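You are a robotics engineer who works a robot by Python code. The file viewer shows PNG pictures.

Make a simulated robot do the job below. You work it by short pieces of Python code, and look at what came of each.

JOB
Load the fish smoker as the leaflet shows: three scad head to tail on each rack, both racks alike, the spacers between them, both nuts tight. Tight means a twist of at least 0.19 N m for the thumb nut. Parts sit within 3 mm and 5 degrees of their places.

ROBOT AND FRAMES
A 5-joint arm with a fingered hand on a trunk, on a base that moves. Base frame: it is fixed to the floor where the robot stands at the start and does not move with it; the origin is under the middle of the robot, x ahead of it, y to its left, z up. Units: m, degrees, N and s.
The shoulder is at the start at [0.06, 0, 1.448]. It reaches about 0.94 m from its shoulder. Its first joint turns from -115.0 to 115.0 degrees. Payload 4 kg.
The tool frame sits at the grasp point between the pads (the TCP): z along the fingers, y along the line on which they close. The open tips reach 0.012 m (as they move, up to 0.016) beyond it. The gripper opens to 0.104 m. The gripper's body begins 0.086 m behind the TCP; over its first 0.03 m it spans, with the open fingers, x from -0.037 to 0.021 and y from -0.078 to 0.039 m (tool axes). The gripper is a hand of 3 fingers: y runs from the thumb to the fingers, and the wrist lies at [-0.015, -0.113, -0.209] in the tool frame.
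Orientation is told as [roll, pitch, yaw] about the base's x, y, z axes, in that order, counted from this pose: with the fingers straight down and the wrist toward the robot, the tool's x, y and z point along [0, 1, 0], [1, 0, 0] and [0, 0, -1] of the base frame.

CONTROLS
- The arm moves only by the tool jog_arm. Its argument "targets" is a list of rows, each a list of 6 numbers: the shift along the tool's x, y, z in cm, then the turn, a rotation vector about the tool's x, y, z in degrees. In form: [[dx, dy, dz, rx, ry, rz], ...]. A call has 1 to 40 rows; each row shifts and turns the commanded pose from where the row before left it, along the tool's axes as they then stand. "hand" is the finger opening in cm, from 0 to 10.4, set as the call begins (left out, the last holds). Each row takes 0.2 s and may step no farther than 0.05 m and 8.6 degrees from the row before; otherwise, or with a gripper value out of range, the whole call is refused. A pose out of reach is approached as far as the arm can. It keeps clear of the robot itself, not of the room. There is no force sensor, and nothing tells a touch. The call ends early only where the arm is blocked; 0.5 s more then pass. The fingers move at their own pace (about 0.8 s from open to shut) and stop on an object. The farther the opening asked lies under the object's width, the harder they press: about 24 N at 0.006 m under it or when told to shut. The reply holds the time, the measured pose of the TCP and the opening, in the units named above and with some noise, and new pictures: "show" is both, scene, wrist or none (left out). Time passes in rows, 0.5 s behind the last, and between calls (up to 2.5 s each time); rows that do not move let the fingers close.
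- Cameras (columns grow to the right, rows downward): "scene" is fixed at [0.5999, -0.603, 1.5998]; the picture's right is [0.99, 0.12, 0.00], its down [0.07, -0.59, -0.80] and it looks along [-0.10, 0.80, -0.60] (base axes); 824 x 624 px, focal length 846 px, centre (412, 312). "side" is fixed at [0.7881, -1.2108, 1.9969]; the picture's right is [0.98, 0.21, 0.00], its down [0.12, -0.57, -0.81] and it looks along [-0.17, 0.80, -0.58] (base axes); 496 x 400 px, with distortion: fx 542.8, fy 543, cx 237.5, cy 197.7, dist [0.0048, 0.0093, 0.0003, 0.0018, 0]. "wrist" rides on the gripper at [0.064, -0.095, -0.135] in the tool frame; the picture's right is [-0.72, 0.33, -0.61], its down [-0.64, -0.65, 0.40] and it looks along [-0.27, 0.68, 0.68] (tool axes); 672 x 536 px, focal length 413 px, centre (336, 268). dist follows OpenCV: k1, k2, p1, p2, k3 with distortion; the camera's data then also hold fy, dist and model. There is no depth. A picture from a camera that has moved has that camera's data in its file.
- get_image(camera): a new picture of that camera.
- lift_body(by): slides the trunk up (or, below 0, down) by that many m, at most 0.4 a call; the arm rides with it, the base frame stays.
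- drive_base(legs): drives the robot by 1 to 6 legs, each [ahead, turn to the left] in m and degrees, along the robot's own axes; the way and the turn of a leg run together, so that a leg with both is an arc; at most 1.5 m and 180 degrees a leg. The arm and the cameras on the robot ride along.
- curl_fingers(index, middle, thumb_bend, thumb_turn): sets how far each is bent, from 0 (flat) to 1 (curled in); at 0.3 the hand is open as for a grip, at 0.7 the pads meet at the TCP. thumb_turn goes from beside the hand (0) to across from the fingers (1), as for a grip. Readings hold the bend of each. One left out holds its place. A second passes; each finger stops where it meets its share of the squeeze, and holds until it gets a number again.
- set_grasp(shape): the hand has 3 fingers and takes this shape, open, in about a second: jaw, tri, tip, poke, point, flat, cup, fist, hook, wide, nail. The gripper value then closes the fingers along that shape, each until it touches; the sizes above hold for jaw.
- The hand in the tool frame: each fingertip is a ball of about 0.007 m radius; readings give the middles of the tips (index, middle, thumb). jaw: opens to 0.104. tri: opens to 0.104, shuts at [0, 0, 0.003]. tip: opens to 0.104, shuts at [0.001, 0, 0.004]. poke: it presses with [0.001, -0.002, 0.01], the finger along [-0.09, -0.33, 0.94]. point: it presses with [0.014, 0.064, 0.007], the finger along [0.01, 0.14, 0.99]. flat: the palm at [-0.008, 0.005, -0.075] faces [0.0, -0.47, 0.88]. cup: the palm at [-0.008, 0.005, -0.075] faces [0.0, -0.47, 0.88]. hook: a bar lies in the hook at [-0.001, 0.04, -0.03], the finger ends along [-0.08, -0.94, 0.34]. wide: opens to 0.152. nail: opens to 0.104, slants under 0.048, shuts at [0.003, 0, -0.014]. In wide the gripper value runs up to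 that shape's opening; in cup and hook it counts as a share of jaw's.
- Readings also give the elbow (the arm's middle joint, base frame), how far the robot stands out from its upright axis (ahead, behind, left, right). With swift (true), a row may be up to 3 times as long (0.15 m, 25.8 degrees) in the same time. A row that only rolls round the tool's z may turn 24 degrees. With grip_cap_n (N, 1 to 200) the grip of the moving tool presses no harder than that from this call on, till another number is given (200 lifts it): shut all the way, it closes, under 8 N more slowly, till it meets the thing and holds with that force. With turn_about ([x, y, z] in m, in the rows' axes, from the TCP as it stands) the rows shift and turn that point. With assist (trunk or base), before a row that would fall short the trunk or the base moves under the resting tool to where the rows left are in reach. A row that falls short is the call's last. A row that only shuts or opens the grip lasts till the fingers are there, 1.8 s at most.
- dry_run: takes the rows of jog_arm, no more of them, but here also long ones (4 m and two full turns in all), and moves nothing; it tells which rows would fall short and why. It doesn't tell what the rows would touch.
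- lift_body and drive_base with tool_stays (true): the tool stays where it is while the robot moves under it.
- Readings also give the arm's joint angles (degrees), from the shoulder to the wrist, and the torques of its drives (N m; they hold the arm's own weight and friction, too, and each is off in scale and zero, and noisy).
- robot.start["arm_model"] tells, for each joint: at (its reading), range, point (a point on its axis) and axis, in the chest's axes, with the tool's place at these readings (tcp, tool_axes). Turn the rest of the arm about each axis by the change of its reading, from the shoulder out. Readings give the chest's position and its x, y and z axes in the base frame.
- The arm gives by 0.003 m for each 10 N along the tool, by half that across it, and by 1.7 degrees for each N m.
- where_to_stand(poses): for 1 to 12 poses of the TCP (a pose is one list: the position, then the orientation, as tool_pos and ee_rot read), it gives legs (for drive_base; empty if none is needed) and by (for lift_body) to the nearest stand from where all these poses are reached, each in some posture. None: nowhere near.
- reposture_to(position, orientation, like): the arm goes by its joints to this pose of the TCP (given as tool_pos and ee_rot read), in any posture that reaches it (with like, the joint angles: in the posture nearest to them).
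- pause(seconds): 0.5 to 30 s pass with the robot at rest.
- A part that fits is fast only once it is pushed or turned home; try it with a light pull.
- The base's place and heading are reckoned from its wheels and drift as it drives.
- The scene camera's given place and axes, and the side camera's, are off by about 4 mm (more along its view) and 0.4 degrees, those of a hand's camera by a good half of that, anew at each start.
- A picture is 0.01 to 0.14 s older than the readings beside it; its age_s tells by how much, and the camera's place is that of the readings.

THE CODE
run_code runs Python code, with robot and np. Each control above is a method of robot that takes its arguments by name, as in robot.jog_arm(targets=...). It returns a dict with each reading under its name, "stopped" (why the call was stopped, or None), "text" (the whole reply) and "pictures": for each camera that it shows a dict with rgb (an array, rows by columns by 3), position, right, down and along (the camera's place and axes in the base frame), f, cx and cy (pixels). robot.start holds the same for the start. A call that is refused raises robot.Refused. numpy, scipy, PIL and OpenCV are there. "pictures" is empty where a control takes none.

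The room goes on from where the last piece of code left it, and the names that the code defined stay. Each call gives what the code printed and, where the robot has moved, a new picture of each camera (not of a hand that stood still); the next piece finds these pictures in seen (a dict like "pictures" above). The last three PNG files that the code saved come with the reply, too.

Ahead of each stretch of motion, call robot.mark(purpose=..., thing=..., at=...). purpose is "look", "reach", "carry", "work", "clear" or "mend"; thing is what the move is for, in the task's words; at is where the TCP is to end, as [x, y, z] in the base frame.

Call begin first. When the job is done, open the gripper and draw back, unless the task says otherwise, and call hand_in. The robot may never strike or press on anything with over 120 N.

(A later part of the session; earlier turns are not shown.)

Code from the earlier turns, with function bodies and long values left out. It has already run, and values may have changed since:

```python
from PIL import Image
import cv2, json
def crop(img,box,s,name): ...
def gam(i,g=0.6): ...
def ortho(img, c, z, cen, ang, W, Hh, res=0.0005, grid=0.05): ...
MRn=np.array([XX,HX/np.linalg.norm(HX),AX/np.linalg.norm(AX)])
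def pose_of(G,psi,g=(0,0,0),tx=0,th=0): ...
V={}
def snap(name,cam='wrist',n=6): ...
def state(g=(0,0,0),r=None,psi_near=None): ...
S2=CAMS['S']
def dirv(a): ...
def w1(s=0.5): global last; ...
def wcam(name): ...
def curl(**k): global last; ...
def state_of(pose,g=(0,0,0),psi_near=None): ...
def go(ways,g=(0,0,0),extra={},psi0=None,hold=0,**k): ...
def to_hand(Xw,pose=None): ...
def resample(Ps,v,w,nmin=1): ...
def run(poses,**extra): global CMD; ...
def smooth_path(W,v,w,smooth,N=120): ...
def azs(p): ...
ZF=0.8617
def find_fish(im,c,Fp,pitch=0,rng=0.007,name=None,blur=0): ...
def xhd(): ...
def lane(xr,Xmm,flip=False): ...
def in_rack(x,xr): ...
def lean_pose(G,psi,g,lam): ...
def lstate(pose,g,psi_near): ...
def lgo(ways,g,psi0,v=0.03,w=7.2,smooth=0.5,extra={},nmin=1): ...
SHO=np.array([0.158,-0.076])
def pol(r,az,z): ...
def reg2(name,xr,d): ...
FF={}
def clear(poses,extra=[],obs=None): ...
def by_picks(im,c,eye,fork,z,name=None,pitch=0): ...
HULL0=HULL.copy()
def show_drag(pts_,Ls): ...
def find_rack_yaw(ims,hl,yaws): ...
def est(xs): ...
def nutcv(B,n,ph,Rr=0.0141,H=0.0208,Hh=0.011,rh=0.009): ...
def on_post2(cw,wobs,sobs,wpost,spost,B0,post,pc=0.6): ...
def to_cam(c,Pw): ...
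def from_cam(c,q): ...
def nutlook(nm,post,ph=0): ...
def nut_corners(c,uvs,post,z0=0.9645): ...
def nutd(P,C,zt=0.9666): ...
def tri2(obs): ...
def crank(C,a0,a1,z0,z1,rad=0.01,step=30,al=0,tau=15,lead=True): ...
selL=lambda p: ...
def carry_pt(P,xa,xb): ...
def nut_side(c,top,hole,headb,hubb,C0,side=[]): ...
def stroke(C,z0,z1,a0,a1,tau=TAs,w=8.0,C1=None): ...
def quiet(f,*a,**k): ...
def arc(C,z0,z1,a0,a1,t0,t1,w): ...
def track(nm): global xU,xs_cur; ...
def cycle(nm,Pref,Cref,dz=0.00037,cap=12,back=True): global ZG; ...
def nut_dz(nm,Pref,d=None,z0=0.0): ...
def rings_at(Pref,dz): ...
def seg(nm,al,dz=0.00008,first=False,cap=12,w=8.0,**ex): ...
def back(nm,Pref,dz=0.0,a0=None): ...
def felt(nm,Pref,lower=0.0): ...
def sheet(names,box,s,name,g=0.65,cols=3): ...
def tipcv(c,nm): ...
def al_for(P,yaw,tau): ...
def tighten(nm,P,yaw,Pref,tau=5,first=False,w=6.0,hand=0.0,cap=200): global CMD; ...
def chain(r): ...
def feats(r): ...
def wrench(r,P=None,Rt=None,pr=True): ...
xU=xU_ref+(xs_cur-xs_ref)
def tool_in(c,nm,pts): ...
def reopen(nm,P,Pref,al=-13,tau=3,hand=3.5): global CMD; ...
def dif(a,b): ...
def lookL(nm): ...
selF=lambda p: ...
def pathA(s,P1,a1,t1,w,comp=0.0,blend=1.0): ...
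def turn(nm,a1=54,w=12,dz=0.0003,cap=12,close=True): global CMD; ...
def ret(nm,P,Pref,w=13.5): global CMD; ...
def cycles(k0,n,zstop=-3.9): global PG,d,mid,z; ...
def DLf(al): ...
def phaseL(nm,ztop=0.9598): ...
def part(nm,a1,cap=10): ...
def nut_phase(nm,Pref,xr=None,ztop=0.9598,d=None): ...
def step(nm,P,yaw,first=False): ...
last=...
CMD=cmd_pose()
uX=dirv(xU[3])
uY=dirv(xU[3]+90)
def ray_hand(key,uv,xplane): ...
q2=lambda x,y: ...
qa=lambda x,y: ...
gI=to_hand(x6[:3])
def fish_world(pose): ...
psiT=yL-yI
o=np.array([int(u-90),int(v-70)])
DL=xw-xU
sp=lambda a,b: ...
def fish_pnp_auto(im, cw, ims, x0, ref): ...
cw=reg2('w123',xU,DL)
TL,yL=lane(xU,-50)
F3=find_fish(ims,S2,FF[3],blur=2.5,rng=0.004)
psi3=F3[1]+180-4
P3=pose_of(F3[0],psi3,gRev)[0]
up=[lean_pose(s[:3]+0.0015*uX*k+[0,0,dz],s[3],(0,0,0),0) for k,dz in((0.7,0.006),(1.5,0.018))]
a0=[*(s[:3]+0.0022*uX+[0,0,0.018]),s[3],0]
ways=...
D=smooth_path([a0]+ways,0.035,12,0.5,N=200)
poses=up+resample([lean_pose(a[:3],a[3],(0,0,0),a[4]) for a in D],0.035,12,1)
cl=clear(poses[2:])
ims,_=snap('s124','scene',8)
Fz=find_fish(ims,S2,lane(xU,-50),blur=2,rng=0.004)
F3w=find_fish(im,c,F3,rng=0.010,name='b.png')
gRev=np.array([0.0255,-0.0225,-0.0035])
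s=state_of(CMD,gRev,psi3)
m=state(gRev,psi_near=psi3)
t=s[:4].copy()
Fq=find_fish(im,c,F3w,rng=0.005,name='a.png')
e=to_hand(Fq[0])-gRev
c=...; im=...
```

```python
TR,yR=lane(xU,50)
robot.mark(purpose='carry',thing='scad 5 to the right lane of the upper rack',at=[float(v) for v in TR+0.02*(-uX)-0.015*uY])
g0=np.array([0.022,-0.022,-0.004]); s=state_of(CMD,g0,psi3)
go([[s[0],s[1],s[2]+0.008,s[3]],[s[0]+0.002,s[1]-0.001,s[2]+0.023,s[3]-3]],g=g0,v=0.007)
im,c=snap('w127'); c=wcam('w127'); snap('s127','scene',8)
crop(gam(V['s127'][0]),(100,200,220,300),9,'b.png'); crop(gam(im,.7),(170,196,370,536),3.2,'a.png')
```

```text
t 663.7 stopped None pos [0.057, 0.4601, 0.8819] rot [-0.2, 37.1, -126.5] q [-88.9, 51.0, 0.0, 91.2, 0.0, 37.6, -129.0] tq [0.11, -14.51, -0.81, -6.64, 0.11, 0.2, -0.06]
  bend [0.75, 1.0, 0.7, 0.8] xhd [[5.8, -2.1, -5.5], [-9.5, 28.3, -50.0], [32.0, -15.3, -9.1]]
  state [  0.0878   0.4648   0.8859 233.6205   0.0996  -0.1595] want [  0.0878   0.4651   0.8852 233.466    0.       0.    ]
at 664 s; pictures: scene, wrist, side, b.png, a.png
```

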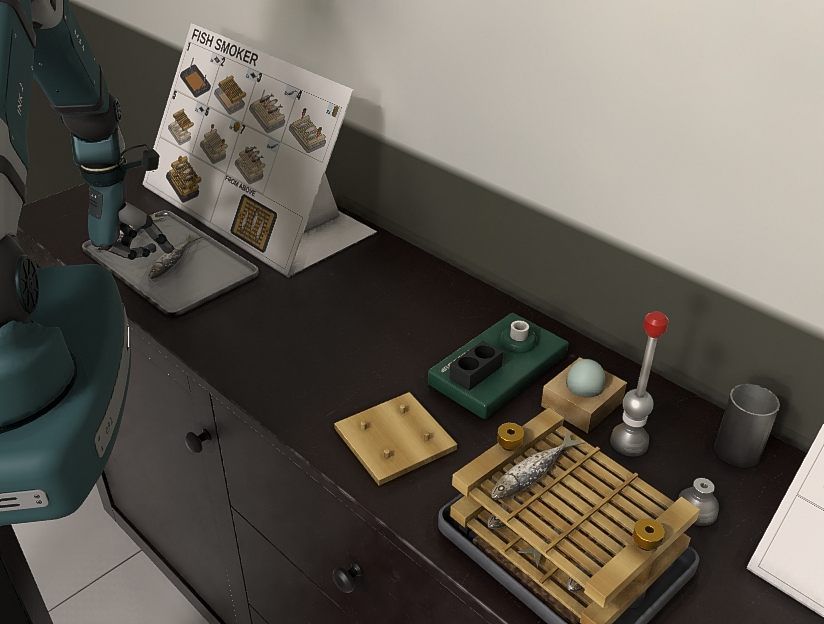

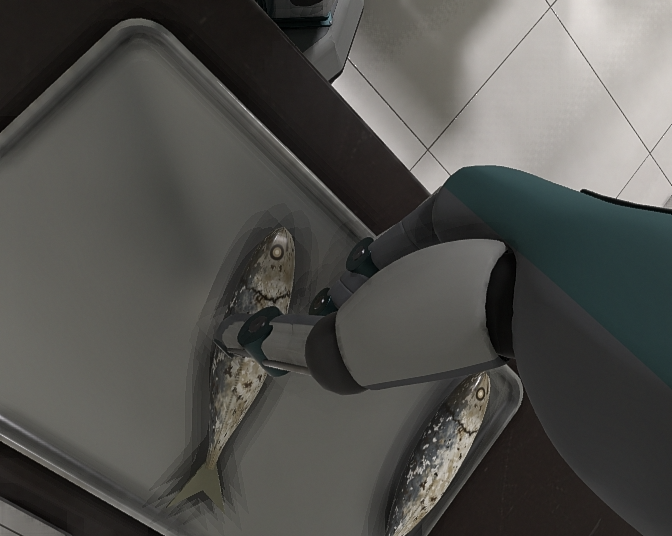

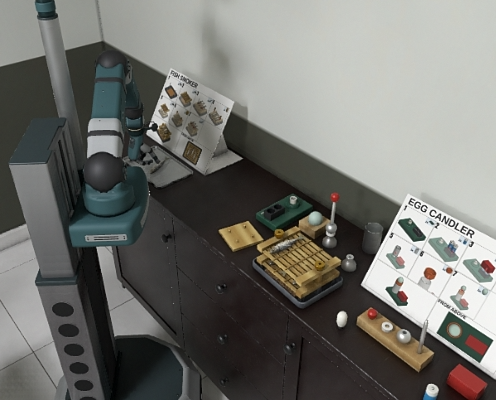

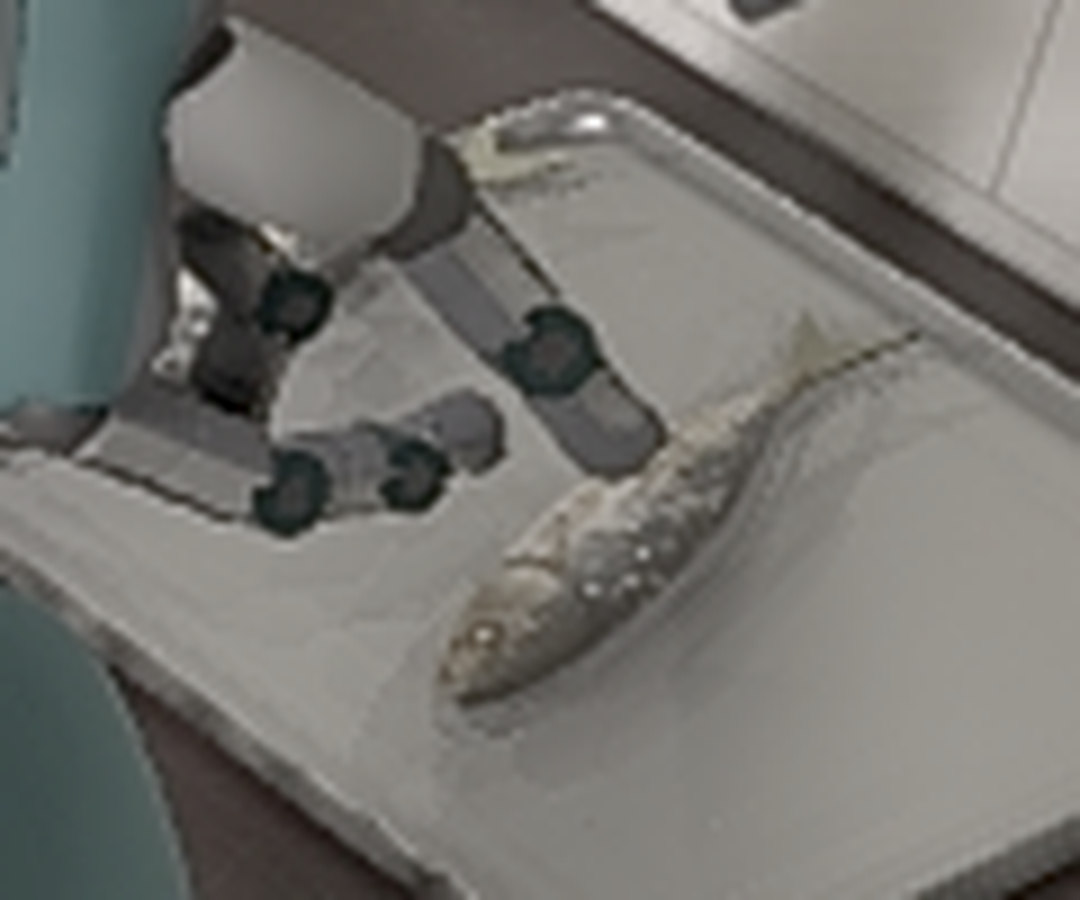

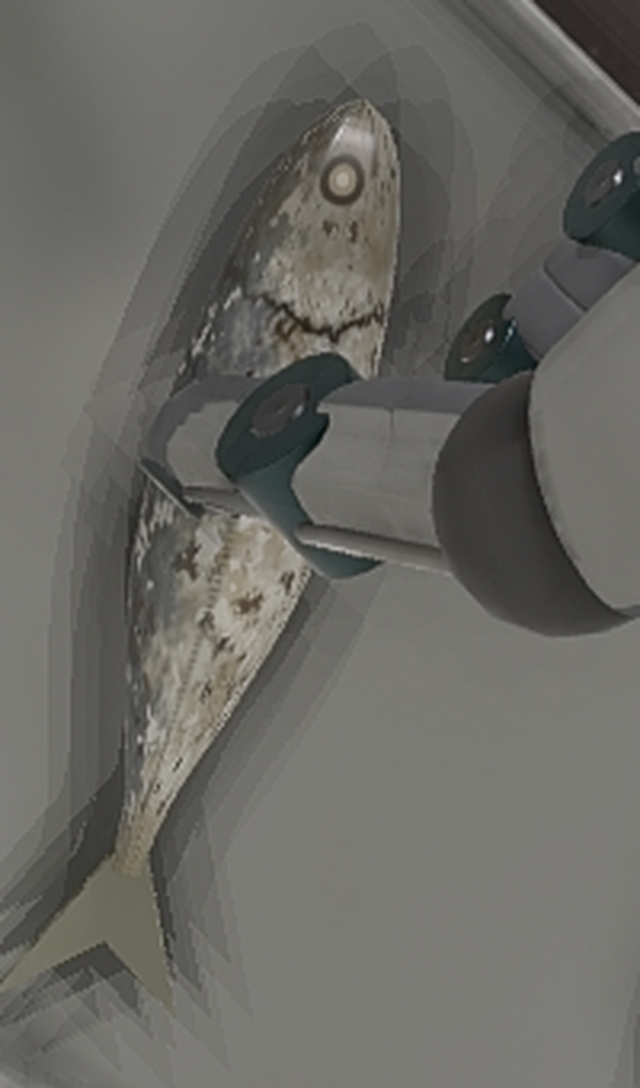

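```python
print([(j.get('name'),j['range']) for j in robot.start['arm_model']['joints']] if 'joints' in robot.start['arm_model'] else robot.start['arm_model'])
F3b=by_picks(im,c,(277,252.3),(202.5,490.5),ZF,name='b.png'); print((to_hand(F3b[0])*1000).round(1))
F3s=find_fish(V['s127'][0],S2,(F3b[0]+[0.005,0.001,0],F3b[1]),blur=2.5,rng=0.005)
psi3=F3b[1]+180-3; gRev=np.array([0.0260,-0.0200,-0.0065])
pp,RR=pose_of(F3b[0],psi3,gRev); F=RR@MRn.T
o_,f_=ortho(im,c,0.858,F3b[0][:2],-38,0.2,0.2,res=0.0002); o_=gam(o_,.7).copy()
for q,r in (((5.8,-2),7),((6,15),8),((6,40),9),((-11,37),9),((45,-4),7)):
    w=pp+F@np.array([q[0],q[1],0])*1e-3-F3b[0]; cv2.circle(o_,(int(500+w@dirv(-38)/0.0002),int(500-w@dirv(52)/0.0002)),int(r/0.2),(255,0,0),1)
Image.fromarray(o_).save('a.png')
for k in ('w28','w35','w41','w48','w113','w117','w125'): print(k,V[k][3]['joint_torques'] if 'joint_torques' in V[k][3] else [x for x in V[k][3].keys()], V[k][2][0].round(4))
```

```text
{'at': [33.78, 67.4, 0.0, 146.47, 0.0, -70.87, 0.5], 'range': [[-112.0, 112.0], [-18.0, 155.0], [0.0, 0.0], [2.0, 147.0], [0.0, 0.0], [-115.0, 115.0], [-172.0, 172.0]], 'point': [[0.06, 0.0, -0.0999], [0.06, 0.0, 0.0001], [0.1381, -0.0523, 0.0392], [0.3323, -0.1822, 0.096], [0.3055, -0.1643, -0.0191], [0.1938, -0.0895, -0.2193], [0.2288, -0.113, -0.2752]], 'axis': [[0.0, 0.0, -1.0], [0.556, 0.8312, 0.0], [0.0, 0.0, 0.0], [0.556, 0.8312, 0.0], [0.0, 0.0, 0.0], [0.556, 0.8312, 0.0], [0.5003, -0.3346, -0.7986]], 'slides': [False, False, False, False, False, False, False], 'tcp': [0.2968, -0.1399, -0.4284], 'tool_axes': [[0.5617, 0.8273, 0.0053], [0.8273, -0.5617, 0.0], [0.003, 0.0044, -1.0]]}
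fish [0.0832 0.4751 0.8617] 76.73 scores 0.8 0.88 len 105.2 of 105.9
[ 12.2 -27.5  20.2]
fish [0.0885 0.4762 0.8617] 76.08 scores 0.64 0.81 len 104.4 of 105.9
w28 ['stopped', 'text', 'time_s', 'tool_pos', 'ee_rot', 'width', 'shape', 'bend', 'fingertips', 'joint angles', 'joint torques', 'elbow', "joints allow a turn about the tool's z of", 'trunk travel left (down, up)', 'robot x, y, heading', 'stands out', 'chest position', 'chest axes', 'pictures'] [0.1743 0.3964 0.8613]
w35 ['stopped', 'text', 'time_s', 'tool_pos', 'ee_rot', 'width', 'shape', 'bend', 'fingertips', 'joint angles', 'joint torques', 'elbow', "joints allow a turn about the tool's z of", 'trunk travel left (down, up)', 'robot x, y, heading', 'stands out', 'chest position', 'chest axes', 'pictures'] [0.1412 0.4096 0.8604]
w41 ['stopped', 'text', 'time_s', 'tool_pos', 'ee_rot', 'width', 'shape', 'bend', 'fingertips', 'joint angles', 'joint torques', 'elbow', "joints allow a turn about the tool's z of", 'trunk travel left (down, up)', 'robot x, y, heading', 'stands out', 'chest position', 'chest axes', 'pictures'] [0.1452 0.4106 0.8595]
w48 ['stopped', 'text', 'time_s', 'tool_pos', 'ee_rot', 'width', 'shape', 'bend', 'fingertips', 'joint angles', 'joint torques', 'elbow', "joints allow a turn about the tool's z of", 'trunk travel left (down, up)', 'robot x, y, heading', 'stands out', 'chest position', 'chest axes', 'pictures'] [0.0226 0.4738 0.8596]
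w113 ['stopped', 'text', 'time_s', 'tool_pos', 'ee_rot', 'width', 'shape', 'bend', 'fingertips', 'joint angles', 'joint torques', 'elbow', "joints allow a turn about the tool's z of", 'trunk travel left (down, up)', 'robot x, y, heading', 'stands out', 'chest position', 'chest axes', 'pictures'] [0.0378 0.4824 0.8598]
w117 ['stopped', 'text', 'time_s', 'tool_pos', 'ee_rot', 'width', 'shape', 'bend', 'fingertips', 'joint angles', 'joint torques', 'elbow', "joints allow a turn about the tool's z of", 'trunk travel left (down, up)', 'robot x, y, heading', 'stands out', 'chest position', 'chest axes', 'pictures'] [0.0534 0.4901 0.8581]
w125 ['stopped', 'text', 'time_s', 'tool_pos', 'ee_rot', 'width', 'shape', 'bend', 'fingertips', 'joint angles', 'joint torques', 'elbow', "joints allow a turn about the tool's z of", 'trunk travel left (down, up)', 'robot x, y, heading', 'stands out', 'chest position', 'chest axes', 'pictures'] [0.0551 0.4614 0.8595]
at 664 s; pictures: b.png, a.png
```

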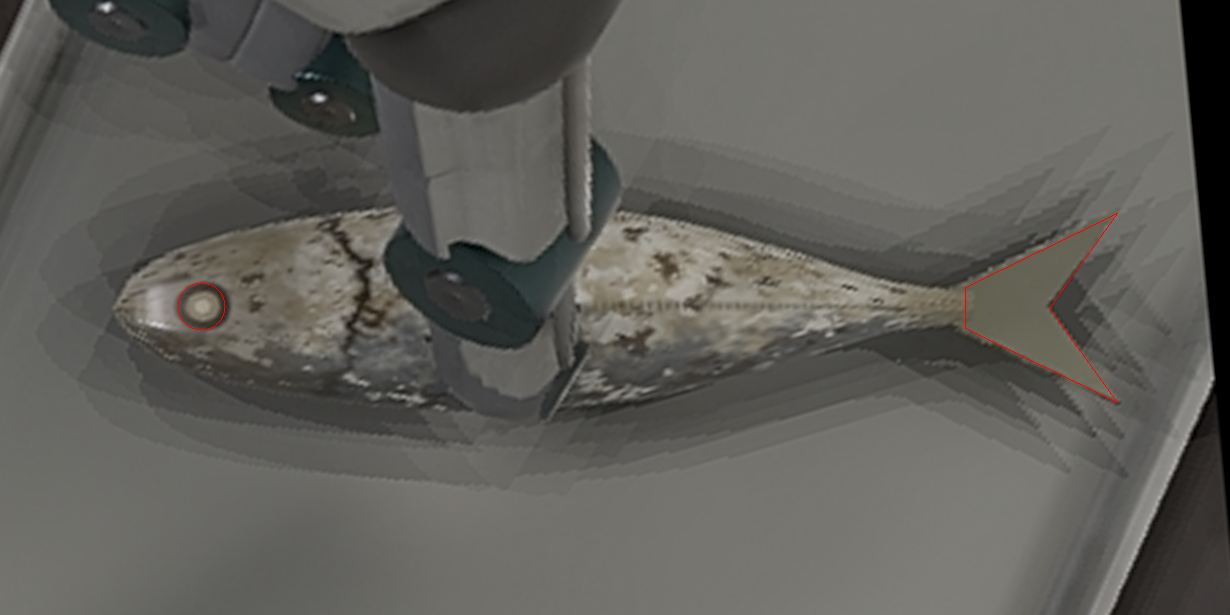

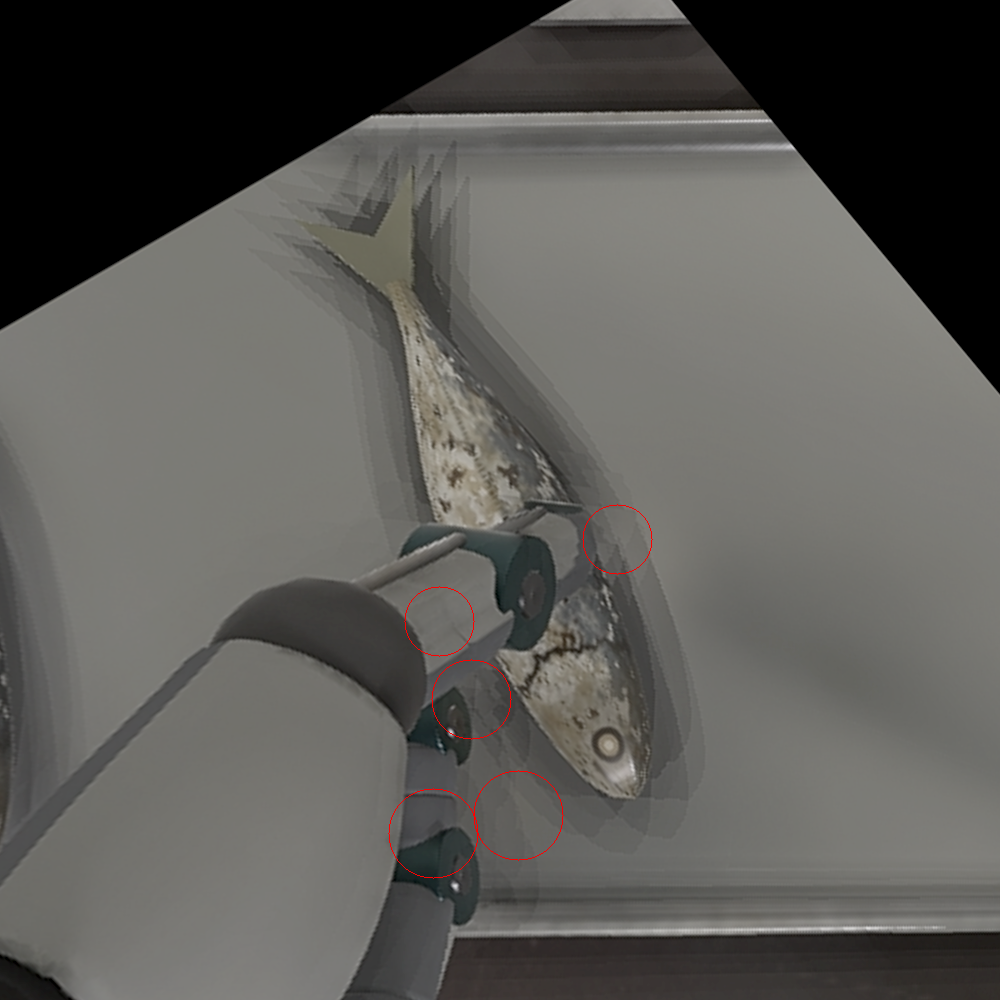

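```python
gRev=np.array([0.0262,-0.0215,-0.0068])
robot.mark(purpose='mend',thing='scad 5 (slipped back onto the tray)',at=[float(v) for v in pose_of(F3b[0],psi3,gRev)[0]])
s=state_of(CMD,gRev,psi3); m=state(gRev,psi_near=psi3); t=s[:4].copy(); t[:2]+=F3b[0][:2]-m[:2]; t[3]=psi3
go([t],g=gRev,v=0.01,extra=dict(grip_cap_n=200),psi0=235)
curl(thumb_bend=0.70,thumb_turn=0.62)
if xhd()[2][0]<0.043: w1(0.5)
im,c=snap('w128'); c=wcam('w128'); Fp=find_fish(im,c,F3b,rng=0.005,name='b.png'); print('in hand',(to_hand(Fp[0])*1000).round(1))
if xhd()[2][0]>=0.043:
    s=state_of(CMD,gRev,psi3); m=state(gRev,psi_near=psi3); t=s[:4].copy(); t[:2]+=Fp[0][:2]-m[:2]; t[2]=ZF
    go([[t[0],t[1],ZF+0.018,t[3]],t],g=gRev,v=0.007,extra=dict(grip_cap_n=10))
    im,c=snap('w129'); c=wcam('w129'); Fq=find_fish(im,c,Fp,rng=0.005,name='a.png'); print('in hand',(to_hand(Fq[0])*1000).round(1),'moved',((Fq[0]-Fp[0])*1000).round(1))
    snap('s129','scene'); crop(gam(V['s129'][0]),(100,200,220,300),9,'b.png')
```

```text
t 664.9 stopped None pos [0.0531, 0.4611, 0.8814] rot [0.0, 37.1, -106.4] q [-88.7, 49.8, 0.0, 93.7, 0.0, 36.4, -149.3] tq [0.32, -14.27, -0.5, -6.68, 0.09, 0.1, 0.01]
  bend [0.75, 1.0, 0.7, 0.8] xhd [[5.8, -2.1, -5.5], [-9.5, 28.3, -50.0], [32.0, -15.3, -9.1]]
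  state [  0.0843   0.4743   0.8882 253.6      0.0995   0.    ] want [  0.0832   0.4754   0.888  253.7337   0.       0.    ]
curl {'thumb_bend': 0.7, 'thumb_turn': 0.62} 
 665.9 [0.75, 1.0, 0.74, 0.7] [[5.8, -2.1, -5.5], [-9.5, 28.3, -50.0], [44.9, -4.8, -8.6]] 0.0247 None
fish [0.0837 0.474  0.8617] 76.79 scores 0.73 0.87 len 105.5 of 105.9
in hand [ 25.8 -21.1  19.5]
t 667.4 stopped None pos [0.0524, 0.4615, 0.8554] rot [-0.2, 37.1, -106.4] q [-88.8, 53.2, 0.0, 92.5, 0.0, 34.1, -149.1] tq [0.33, -14.8, -0.56, -5.6, 0.06, 0.1, -0.07]
  bend [0.75, 1.0, 0.75, 0.69] xhd [[5.0, -2.1, -5.7], [-9.5, 28.3, -50.0], [49.5, -6.3, -11.6]]
  state [  0.0836   0.4748   0.8622 253.7205   0.0996  -0.1595] want [  0.0827   0.4751   0.8617 253.7337   0.       0.    ]
fish [0.0802 0.4743 0.8617] 74.97 scores 0.7 0.89 len 105.1 of 105.9
in hand [ 23.1 -20.1  -6.3] moved [-3.5  0.3  0. ]
at 667 s; pictures: scene, wrist, side, a.png, b.png
```

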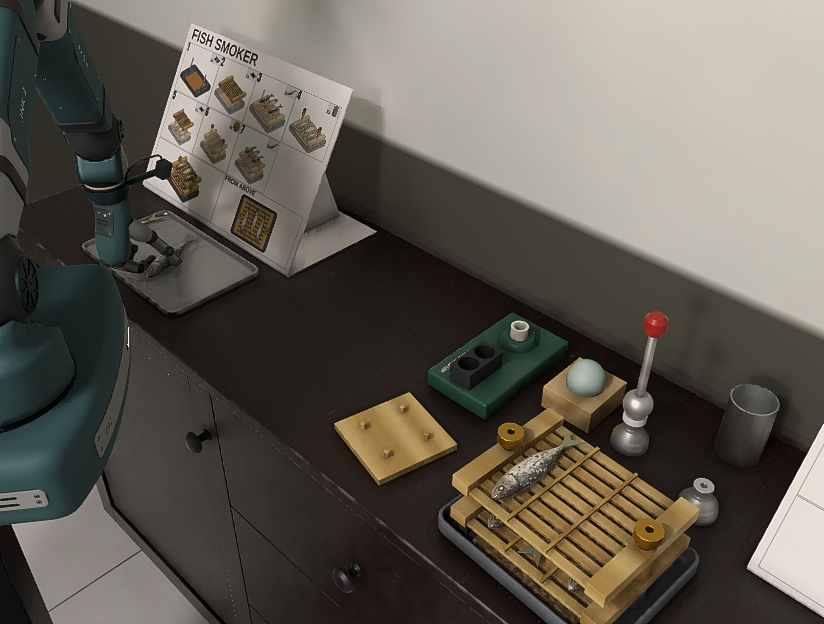

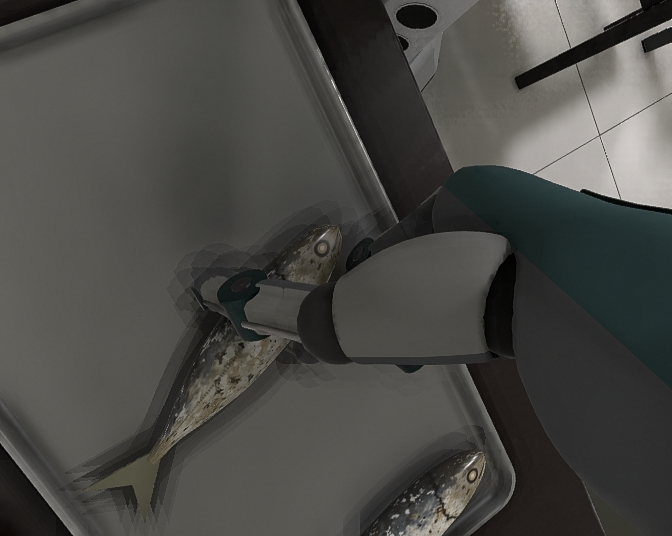

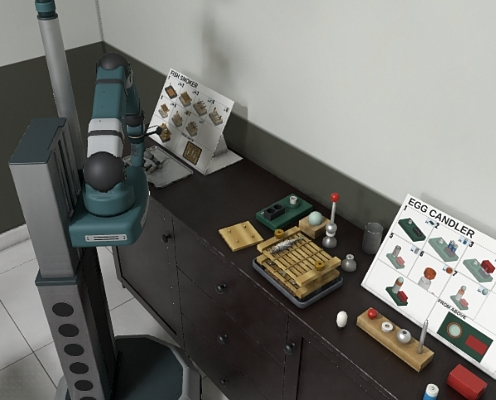

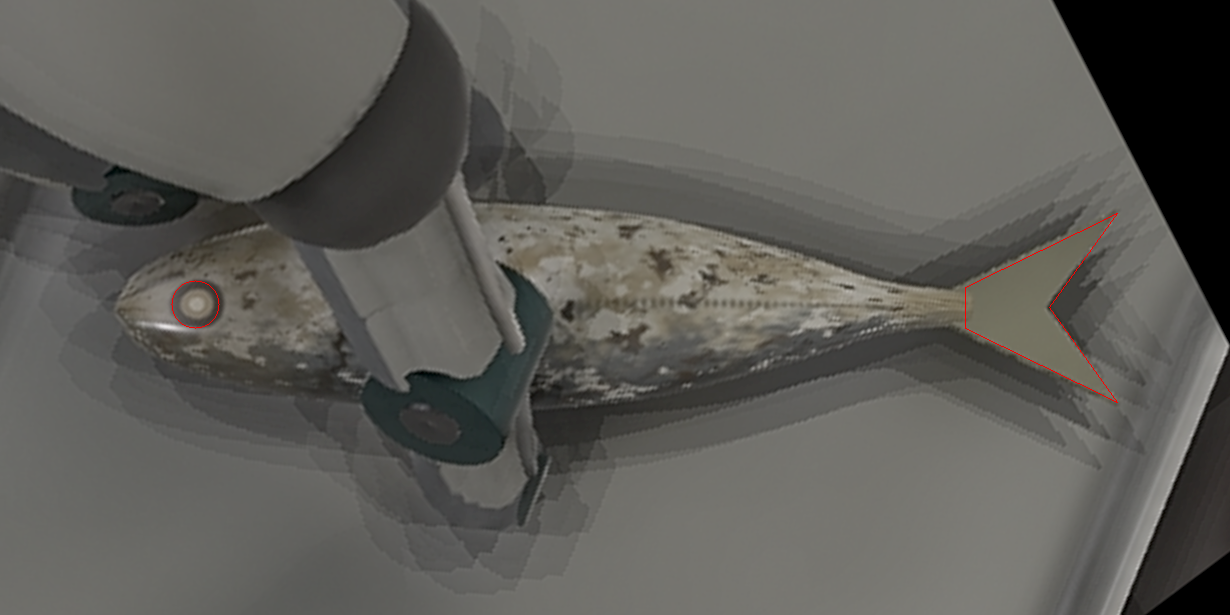

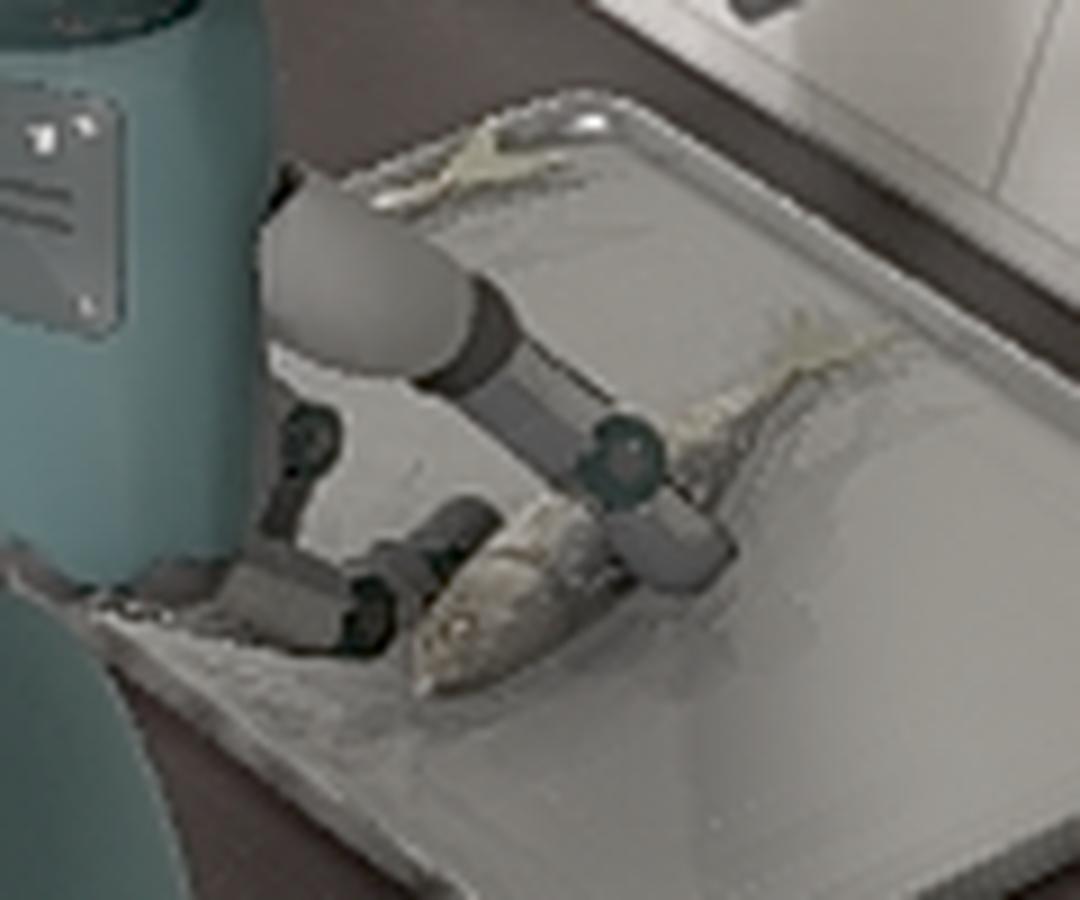

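```python
curl(thumb_bend=0.73,thumb_turn=0.735); print(last['tool_pos'],last['joint torques'])
im,c=snap('w130'); c=wcam('w130'); snap('s130','scene',8)
crop(gam(V['s130'][0]),(100,200,220,300),9,'b.png'); crop(gam(im,.6),(120,196,400,536),3.2,'a.png')
```

```text
curl {'thumb_bend': 0.73, 'thumb_turn': 0.735} 
 668.4 [0.75, 1.0, 0.7, 0.76] [[5.0, -2.1, -5.7], [-9.5, 28.3, -50.0], [38.2, -19.0, -13.0]] 0.0224 None
[0.0525, 0.4612, 0.8555] [0.28, -14.3, -0.41, -5.89, 0.09, 0.06, -0.04]
at 668 s; pictures: scene, wrist, side, b.png, a.png
```

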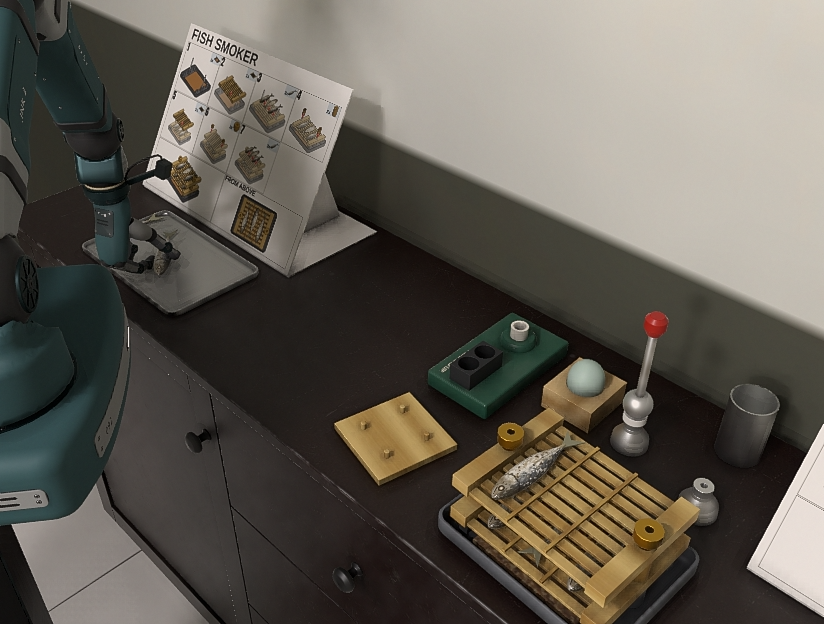

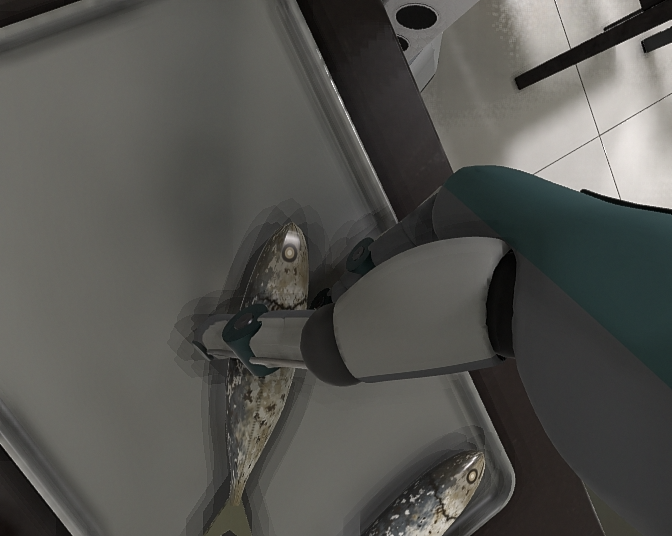

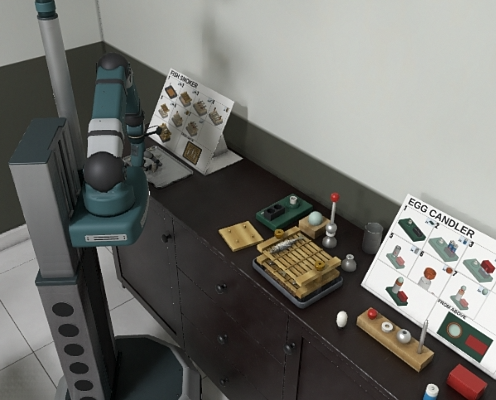

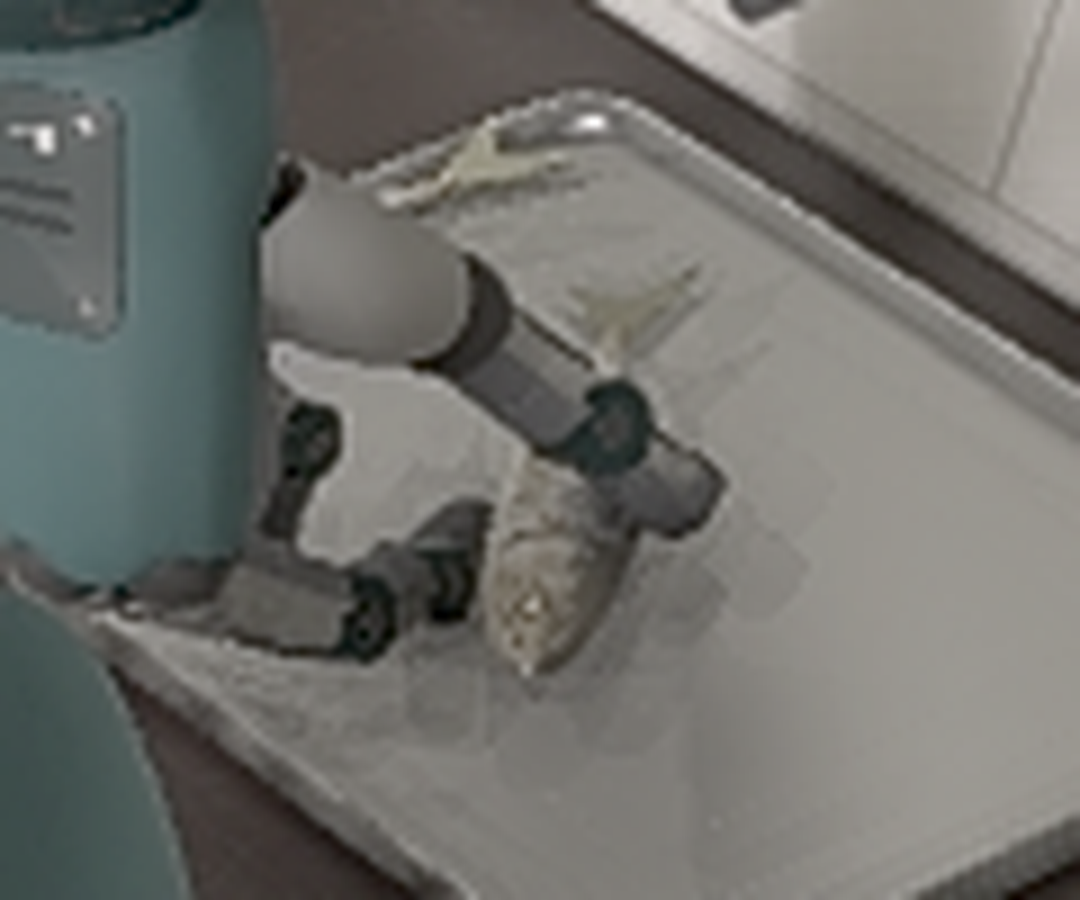

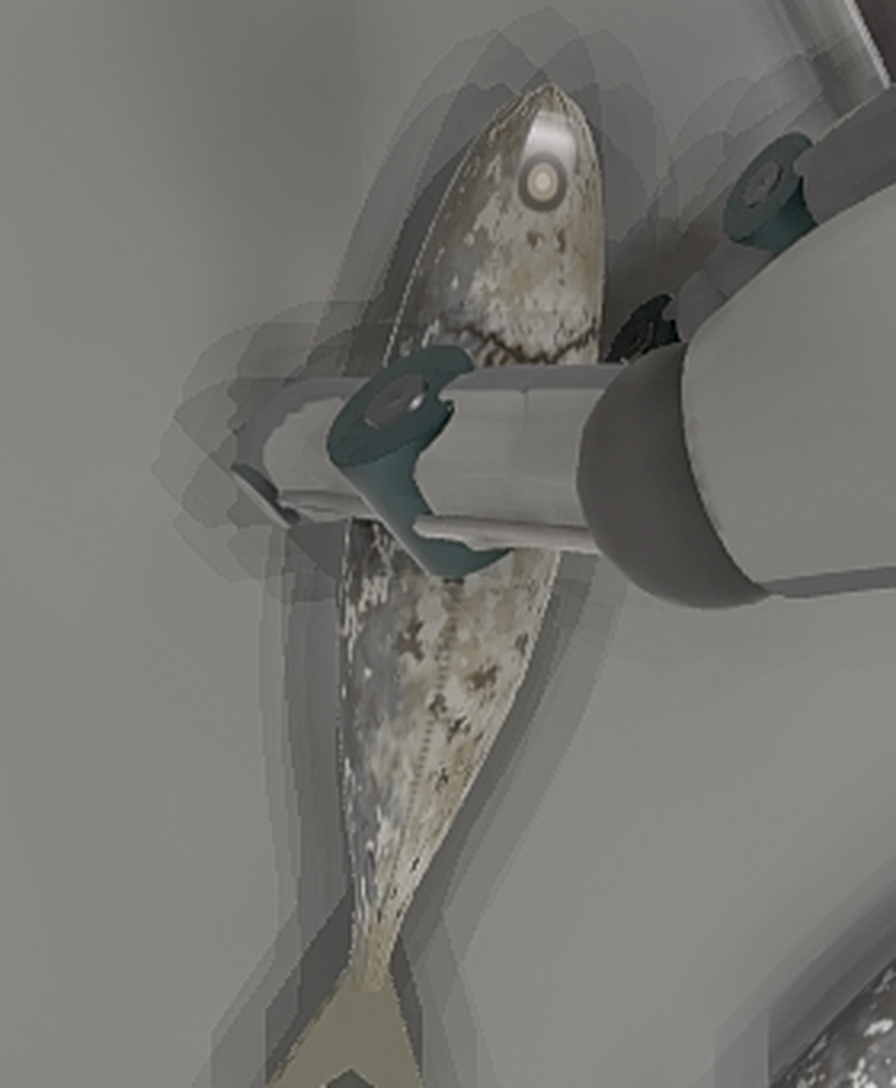

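```python
robot.mark(purpose='carry',thing='scad 5 to the right lane of the upper rack',at=[float(v) for v in TR+0.02*(-uX)-0.015*uY])
g0=np.array([0.018,-0.024,-0.007]); s=state_of(CMD,g0,psi3)
go([[s[0],s[1],s[2]+0.008,s[3]],[s[0]+0.002,s[1]-0.001,s[2]+0.023,s[3]-4]],g=g0,v=0.007)
im,c=snap('w131'); c=wcam('w131'); snap('s131','scene',8)
crop(gam(V['s131'][0]),(100,200,220,300),9,'b.png'); crop(gam(im,.6),(120,196,400,536),3.2,'a.png')
```

```text
t 669.7 stopped None pos [0.0521, 0.4612, 0.8787] rot [0.0, 37.0, -110.2] q [-88.9, 50.5, 0.0, 93.0, 0.0, 36.5, -145.2] tq [0.34, -14.41, -0.83, -6.46, 0.02, 0.11, -0.04]
  bend [0.75, 1.0, 0.78, 0.79] xhd [[6.1, -2.3, -5.7], [-9.5, 28.3, -50.0], [33.6, 3.3, -2.5]]
  state [  0.0773   0.4775   0.8857 249.8     -0.0005  -0.    ] want [  0.0775   0.4788   0.8849 249.7337   0.       0.    ]
at 670 s; pictures: scene, wrist, side, b.png, a.png
```

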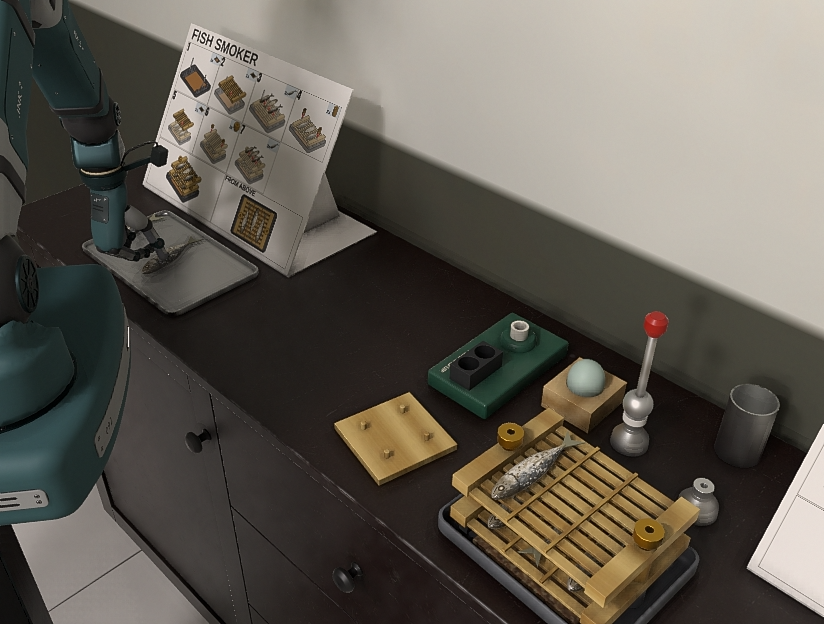

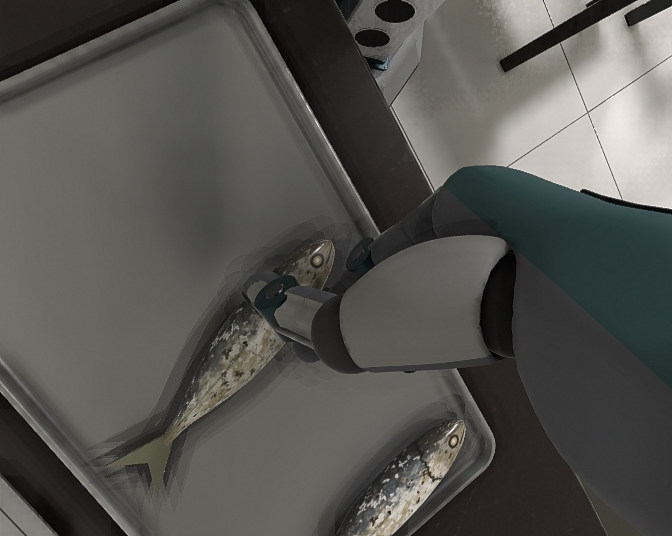

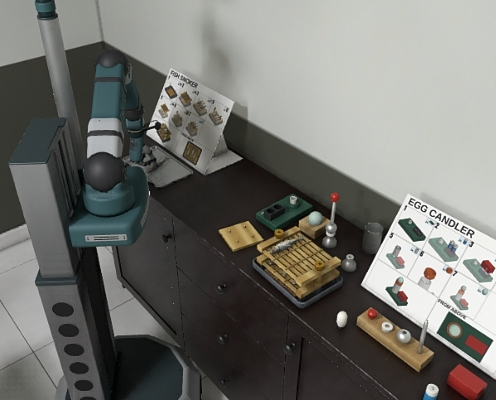

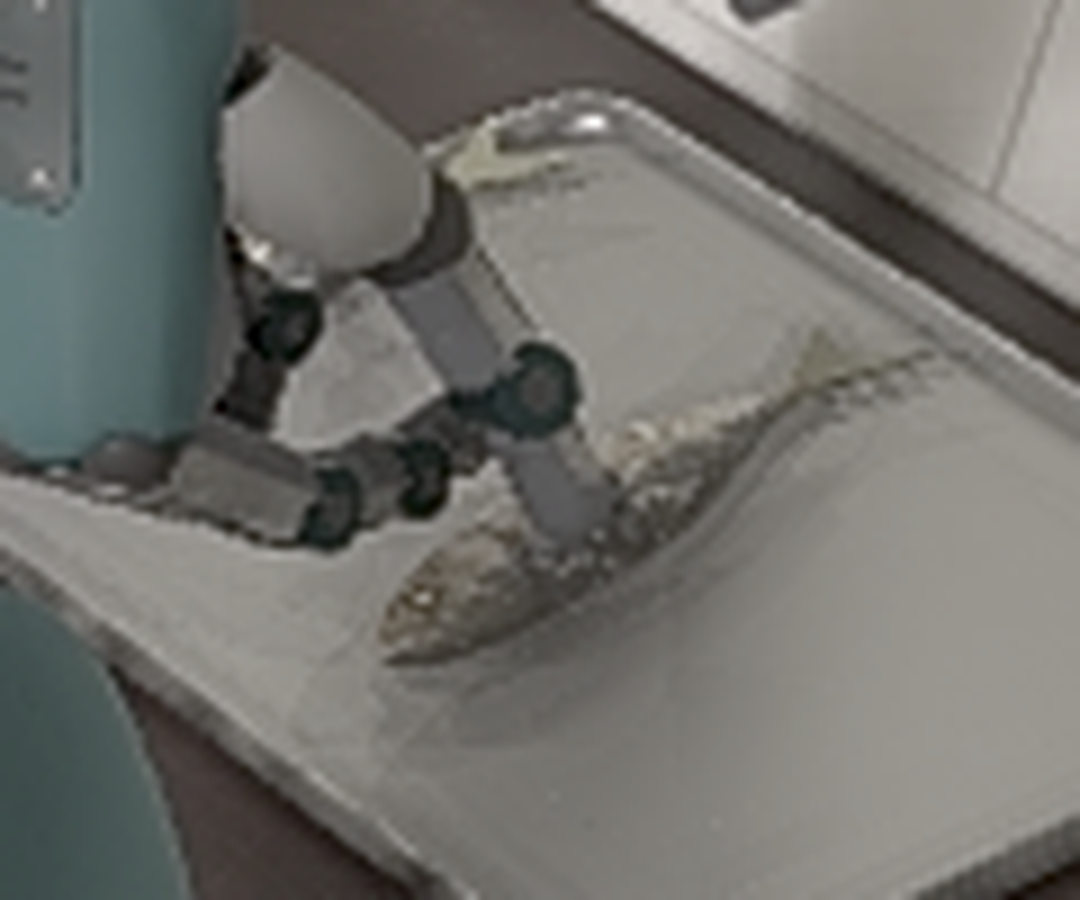

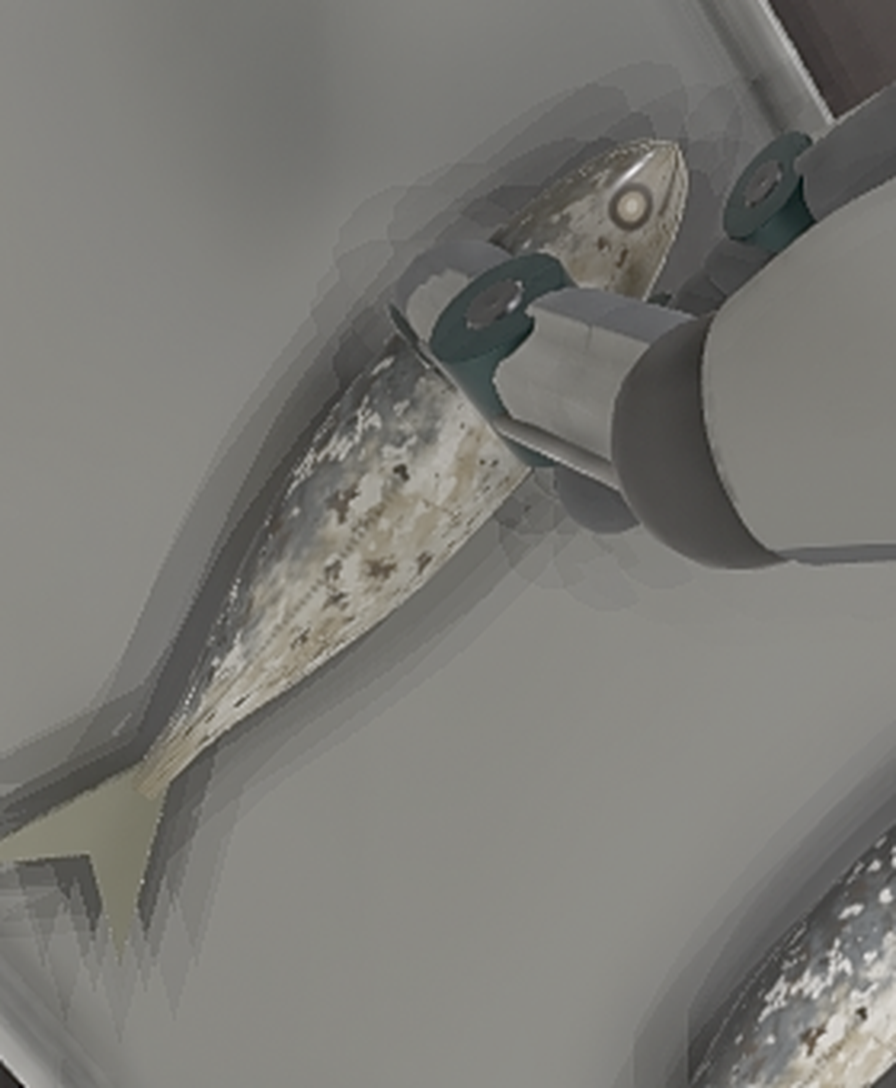

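```python
F3b=by_picks(im,c,(317.3,260),(148,463),ZF); print((to_hand(F3b[0])*1000).round(1))
psi3=F3b[1]+180-1; gRev=np.array([0.0275,-0.0165,-0.004])
robot.mark(purpose='mend',thing='scad 5 (slipped back onto the tray)',at=[float(v) for v in pose_of(F3b[0],psi3,gRev)[0]])
s=state_of(CMD,gRev,psi3); m=state(gRev,psi_near=psi3); t=s[:4].copy(); t[:2]+=F3b[0][:2]-m[:2]; t[3]=psi3
go([t],g=gRev,v=0.01,extra=dict(grip_cap_n=200),psi0=250)
curl(index=0.738,thumb_bend=0.70,thumb_turn=0.60)
if xhd()[2][0]<0.044: w1(0.5)
im,c=snap('w132'); c=wcam('w132'); Fp=find_fish(im,c,F3b,rng=0.005,name='b.png'); print('in hand',(to_hand(Fp[0])*1000).round(1))
```

```text
fish [0.0769 0.4766 0.8617] 69.86 scores 0.74 0.88 len 105.5 of 105.9
[ 18. -23.  17.]
t 670.4 stopped None pos [0.0458, 0.4715, 0.8779] rot [0.0, 37.0, -111.1] q [-89.3, 52.0, 0.0, 89.9, 0.0, 38.2, -143.9] tq [0.33, -15.08, -0.5, -6.25, 0.04, 0.02, -0.01]
  bend [0.75, 1.0, 0.74, 0.8] xhd [[6.1, -2.3, -5.7], [-9.5, 28.3, -50.0], [31.8, -2.1, -4.8]]
  state [  0.0774   0.477    0.8819 248.9     -0.0005   0.    ] want [  0.0771   0.4779   0.8819 248.8625   0.       0.    ]
curl {'index': 0.738, 'thumb_bend': 0.7, 'thumb_turn': 0.6} 
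 671.6 [0.73, 1.0, 0.71, 0.67] [[7.1, -0.3, 0.2], [-9.5, 28.3, -50.0], [46.9, -4.2, -8.9]] 0.0281 None
fish [0.0781 0.4767 0.8617] 69.73 scores 0.71 0.88 len 105.6 of 105.9
in hand [ 28.3 -16.6  16.4]
at 672 s; pictures: scene, wrist, side, b.png
```

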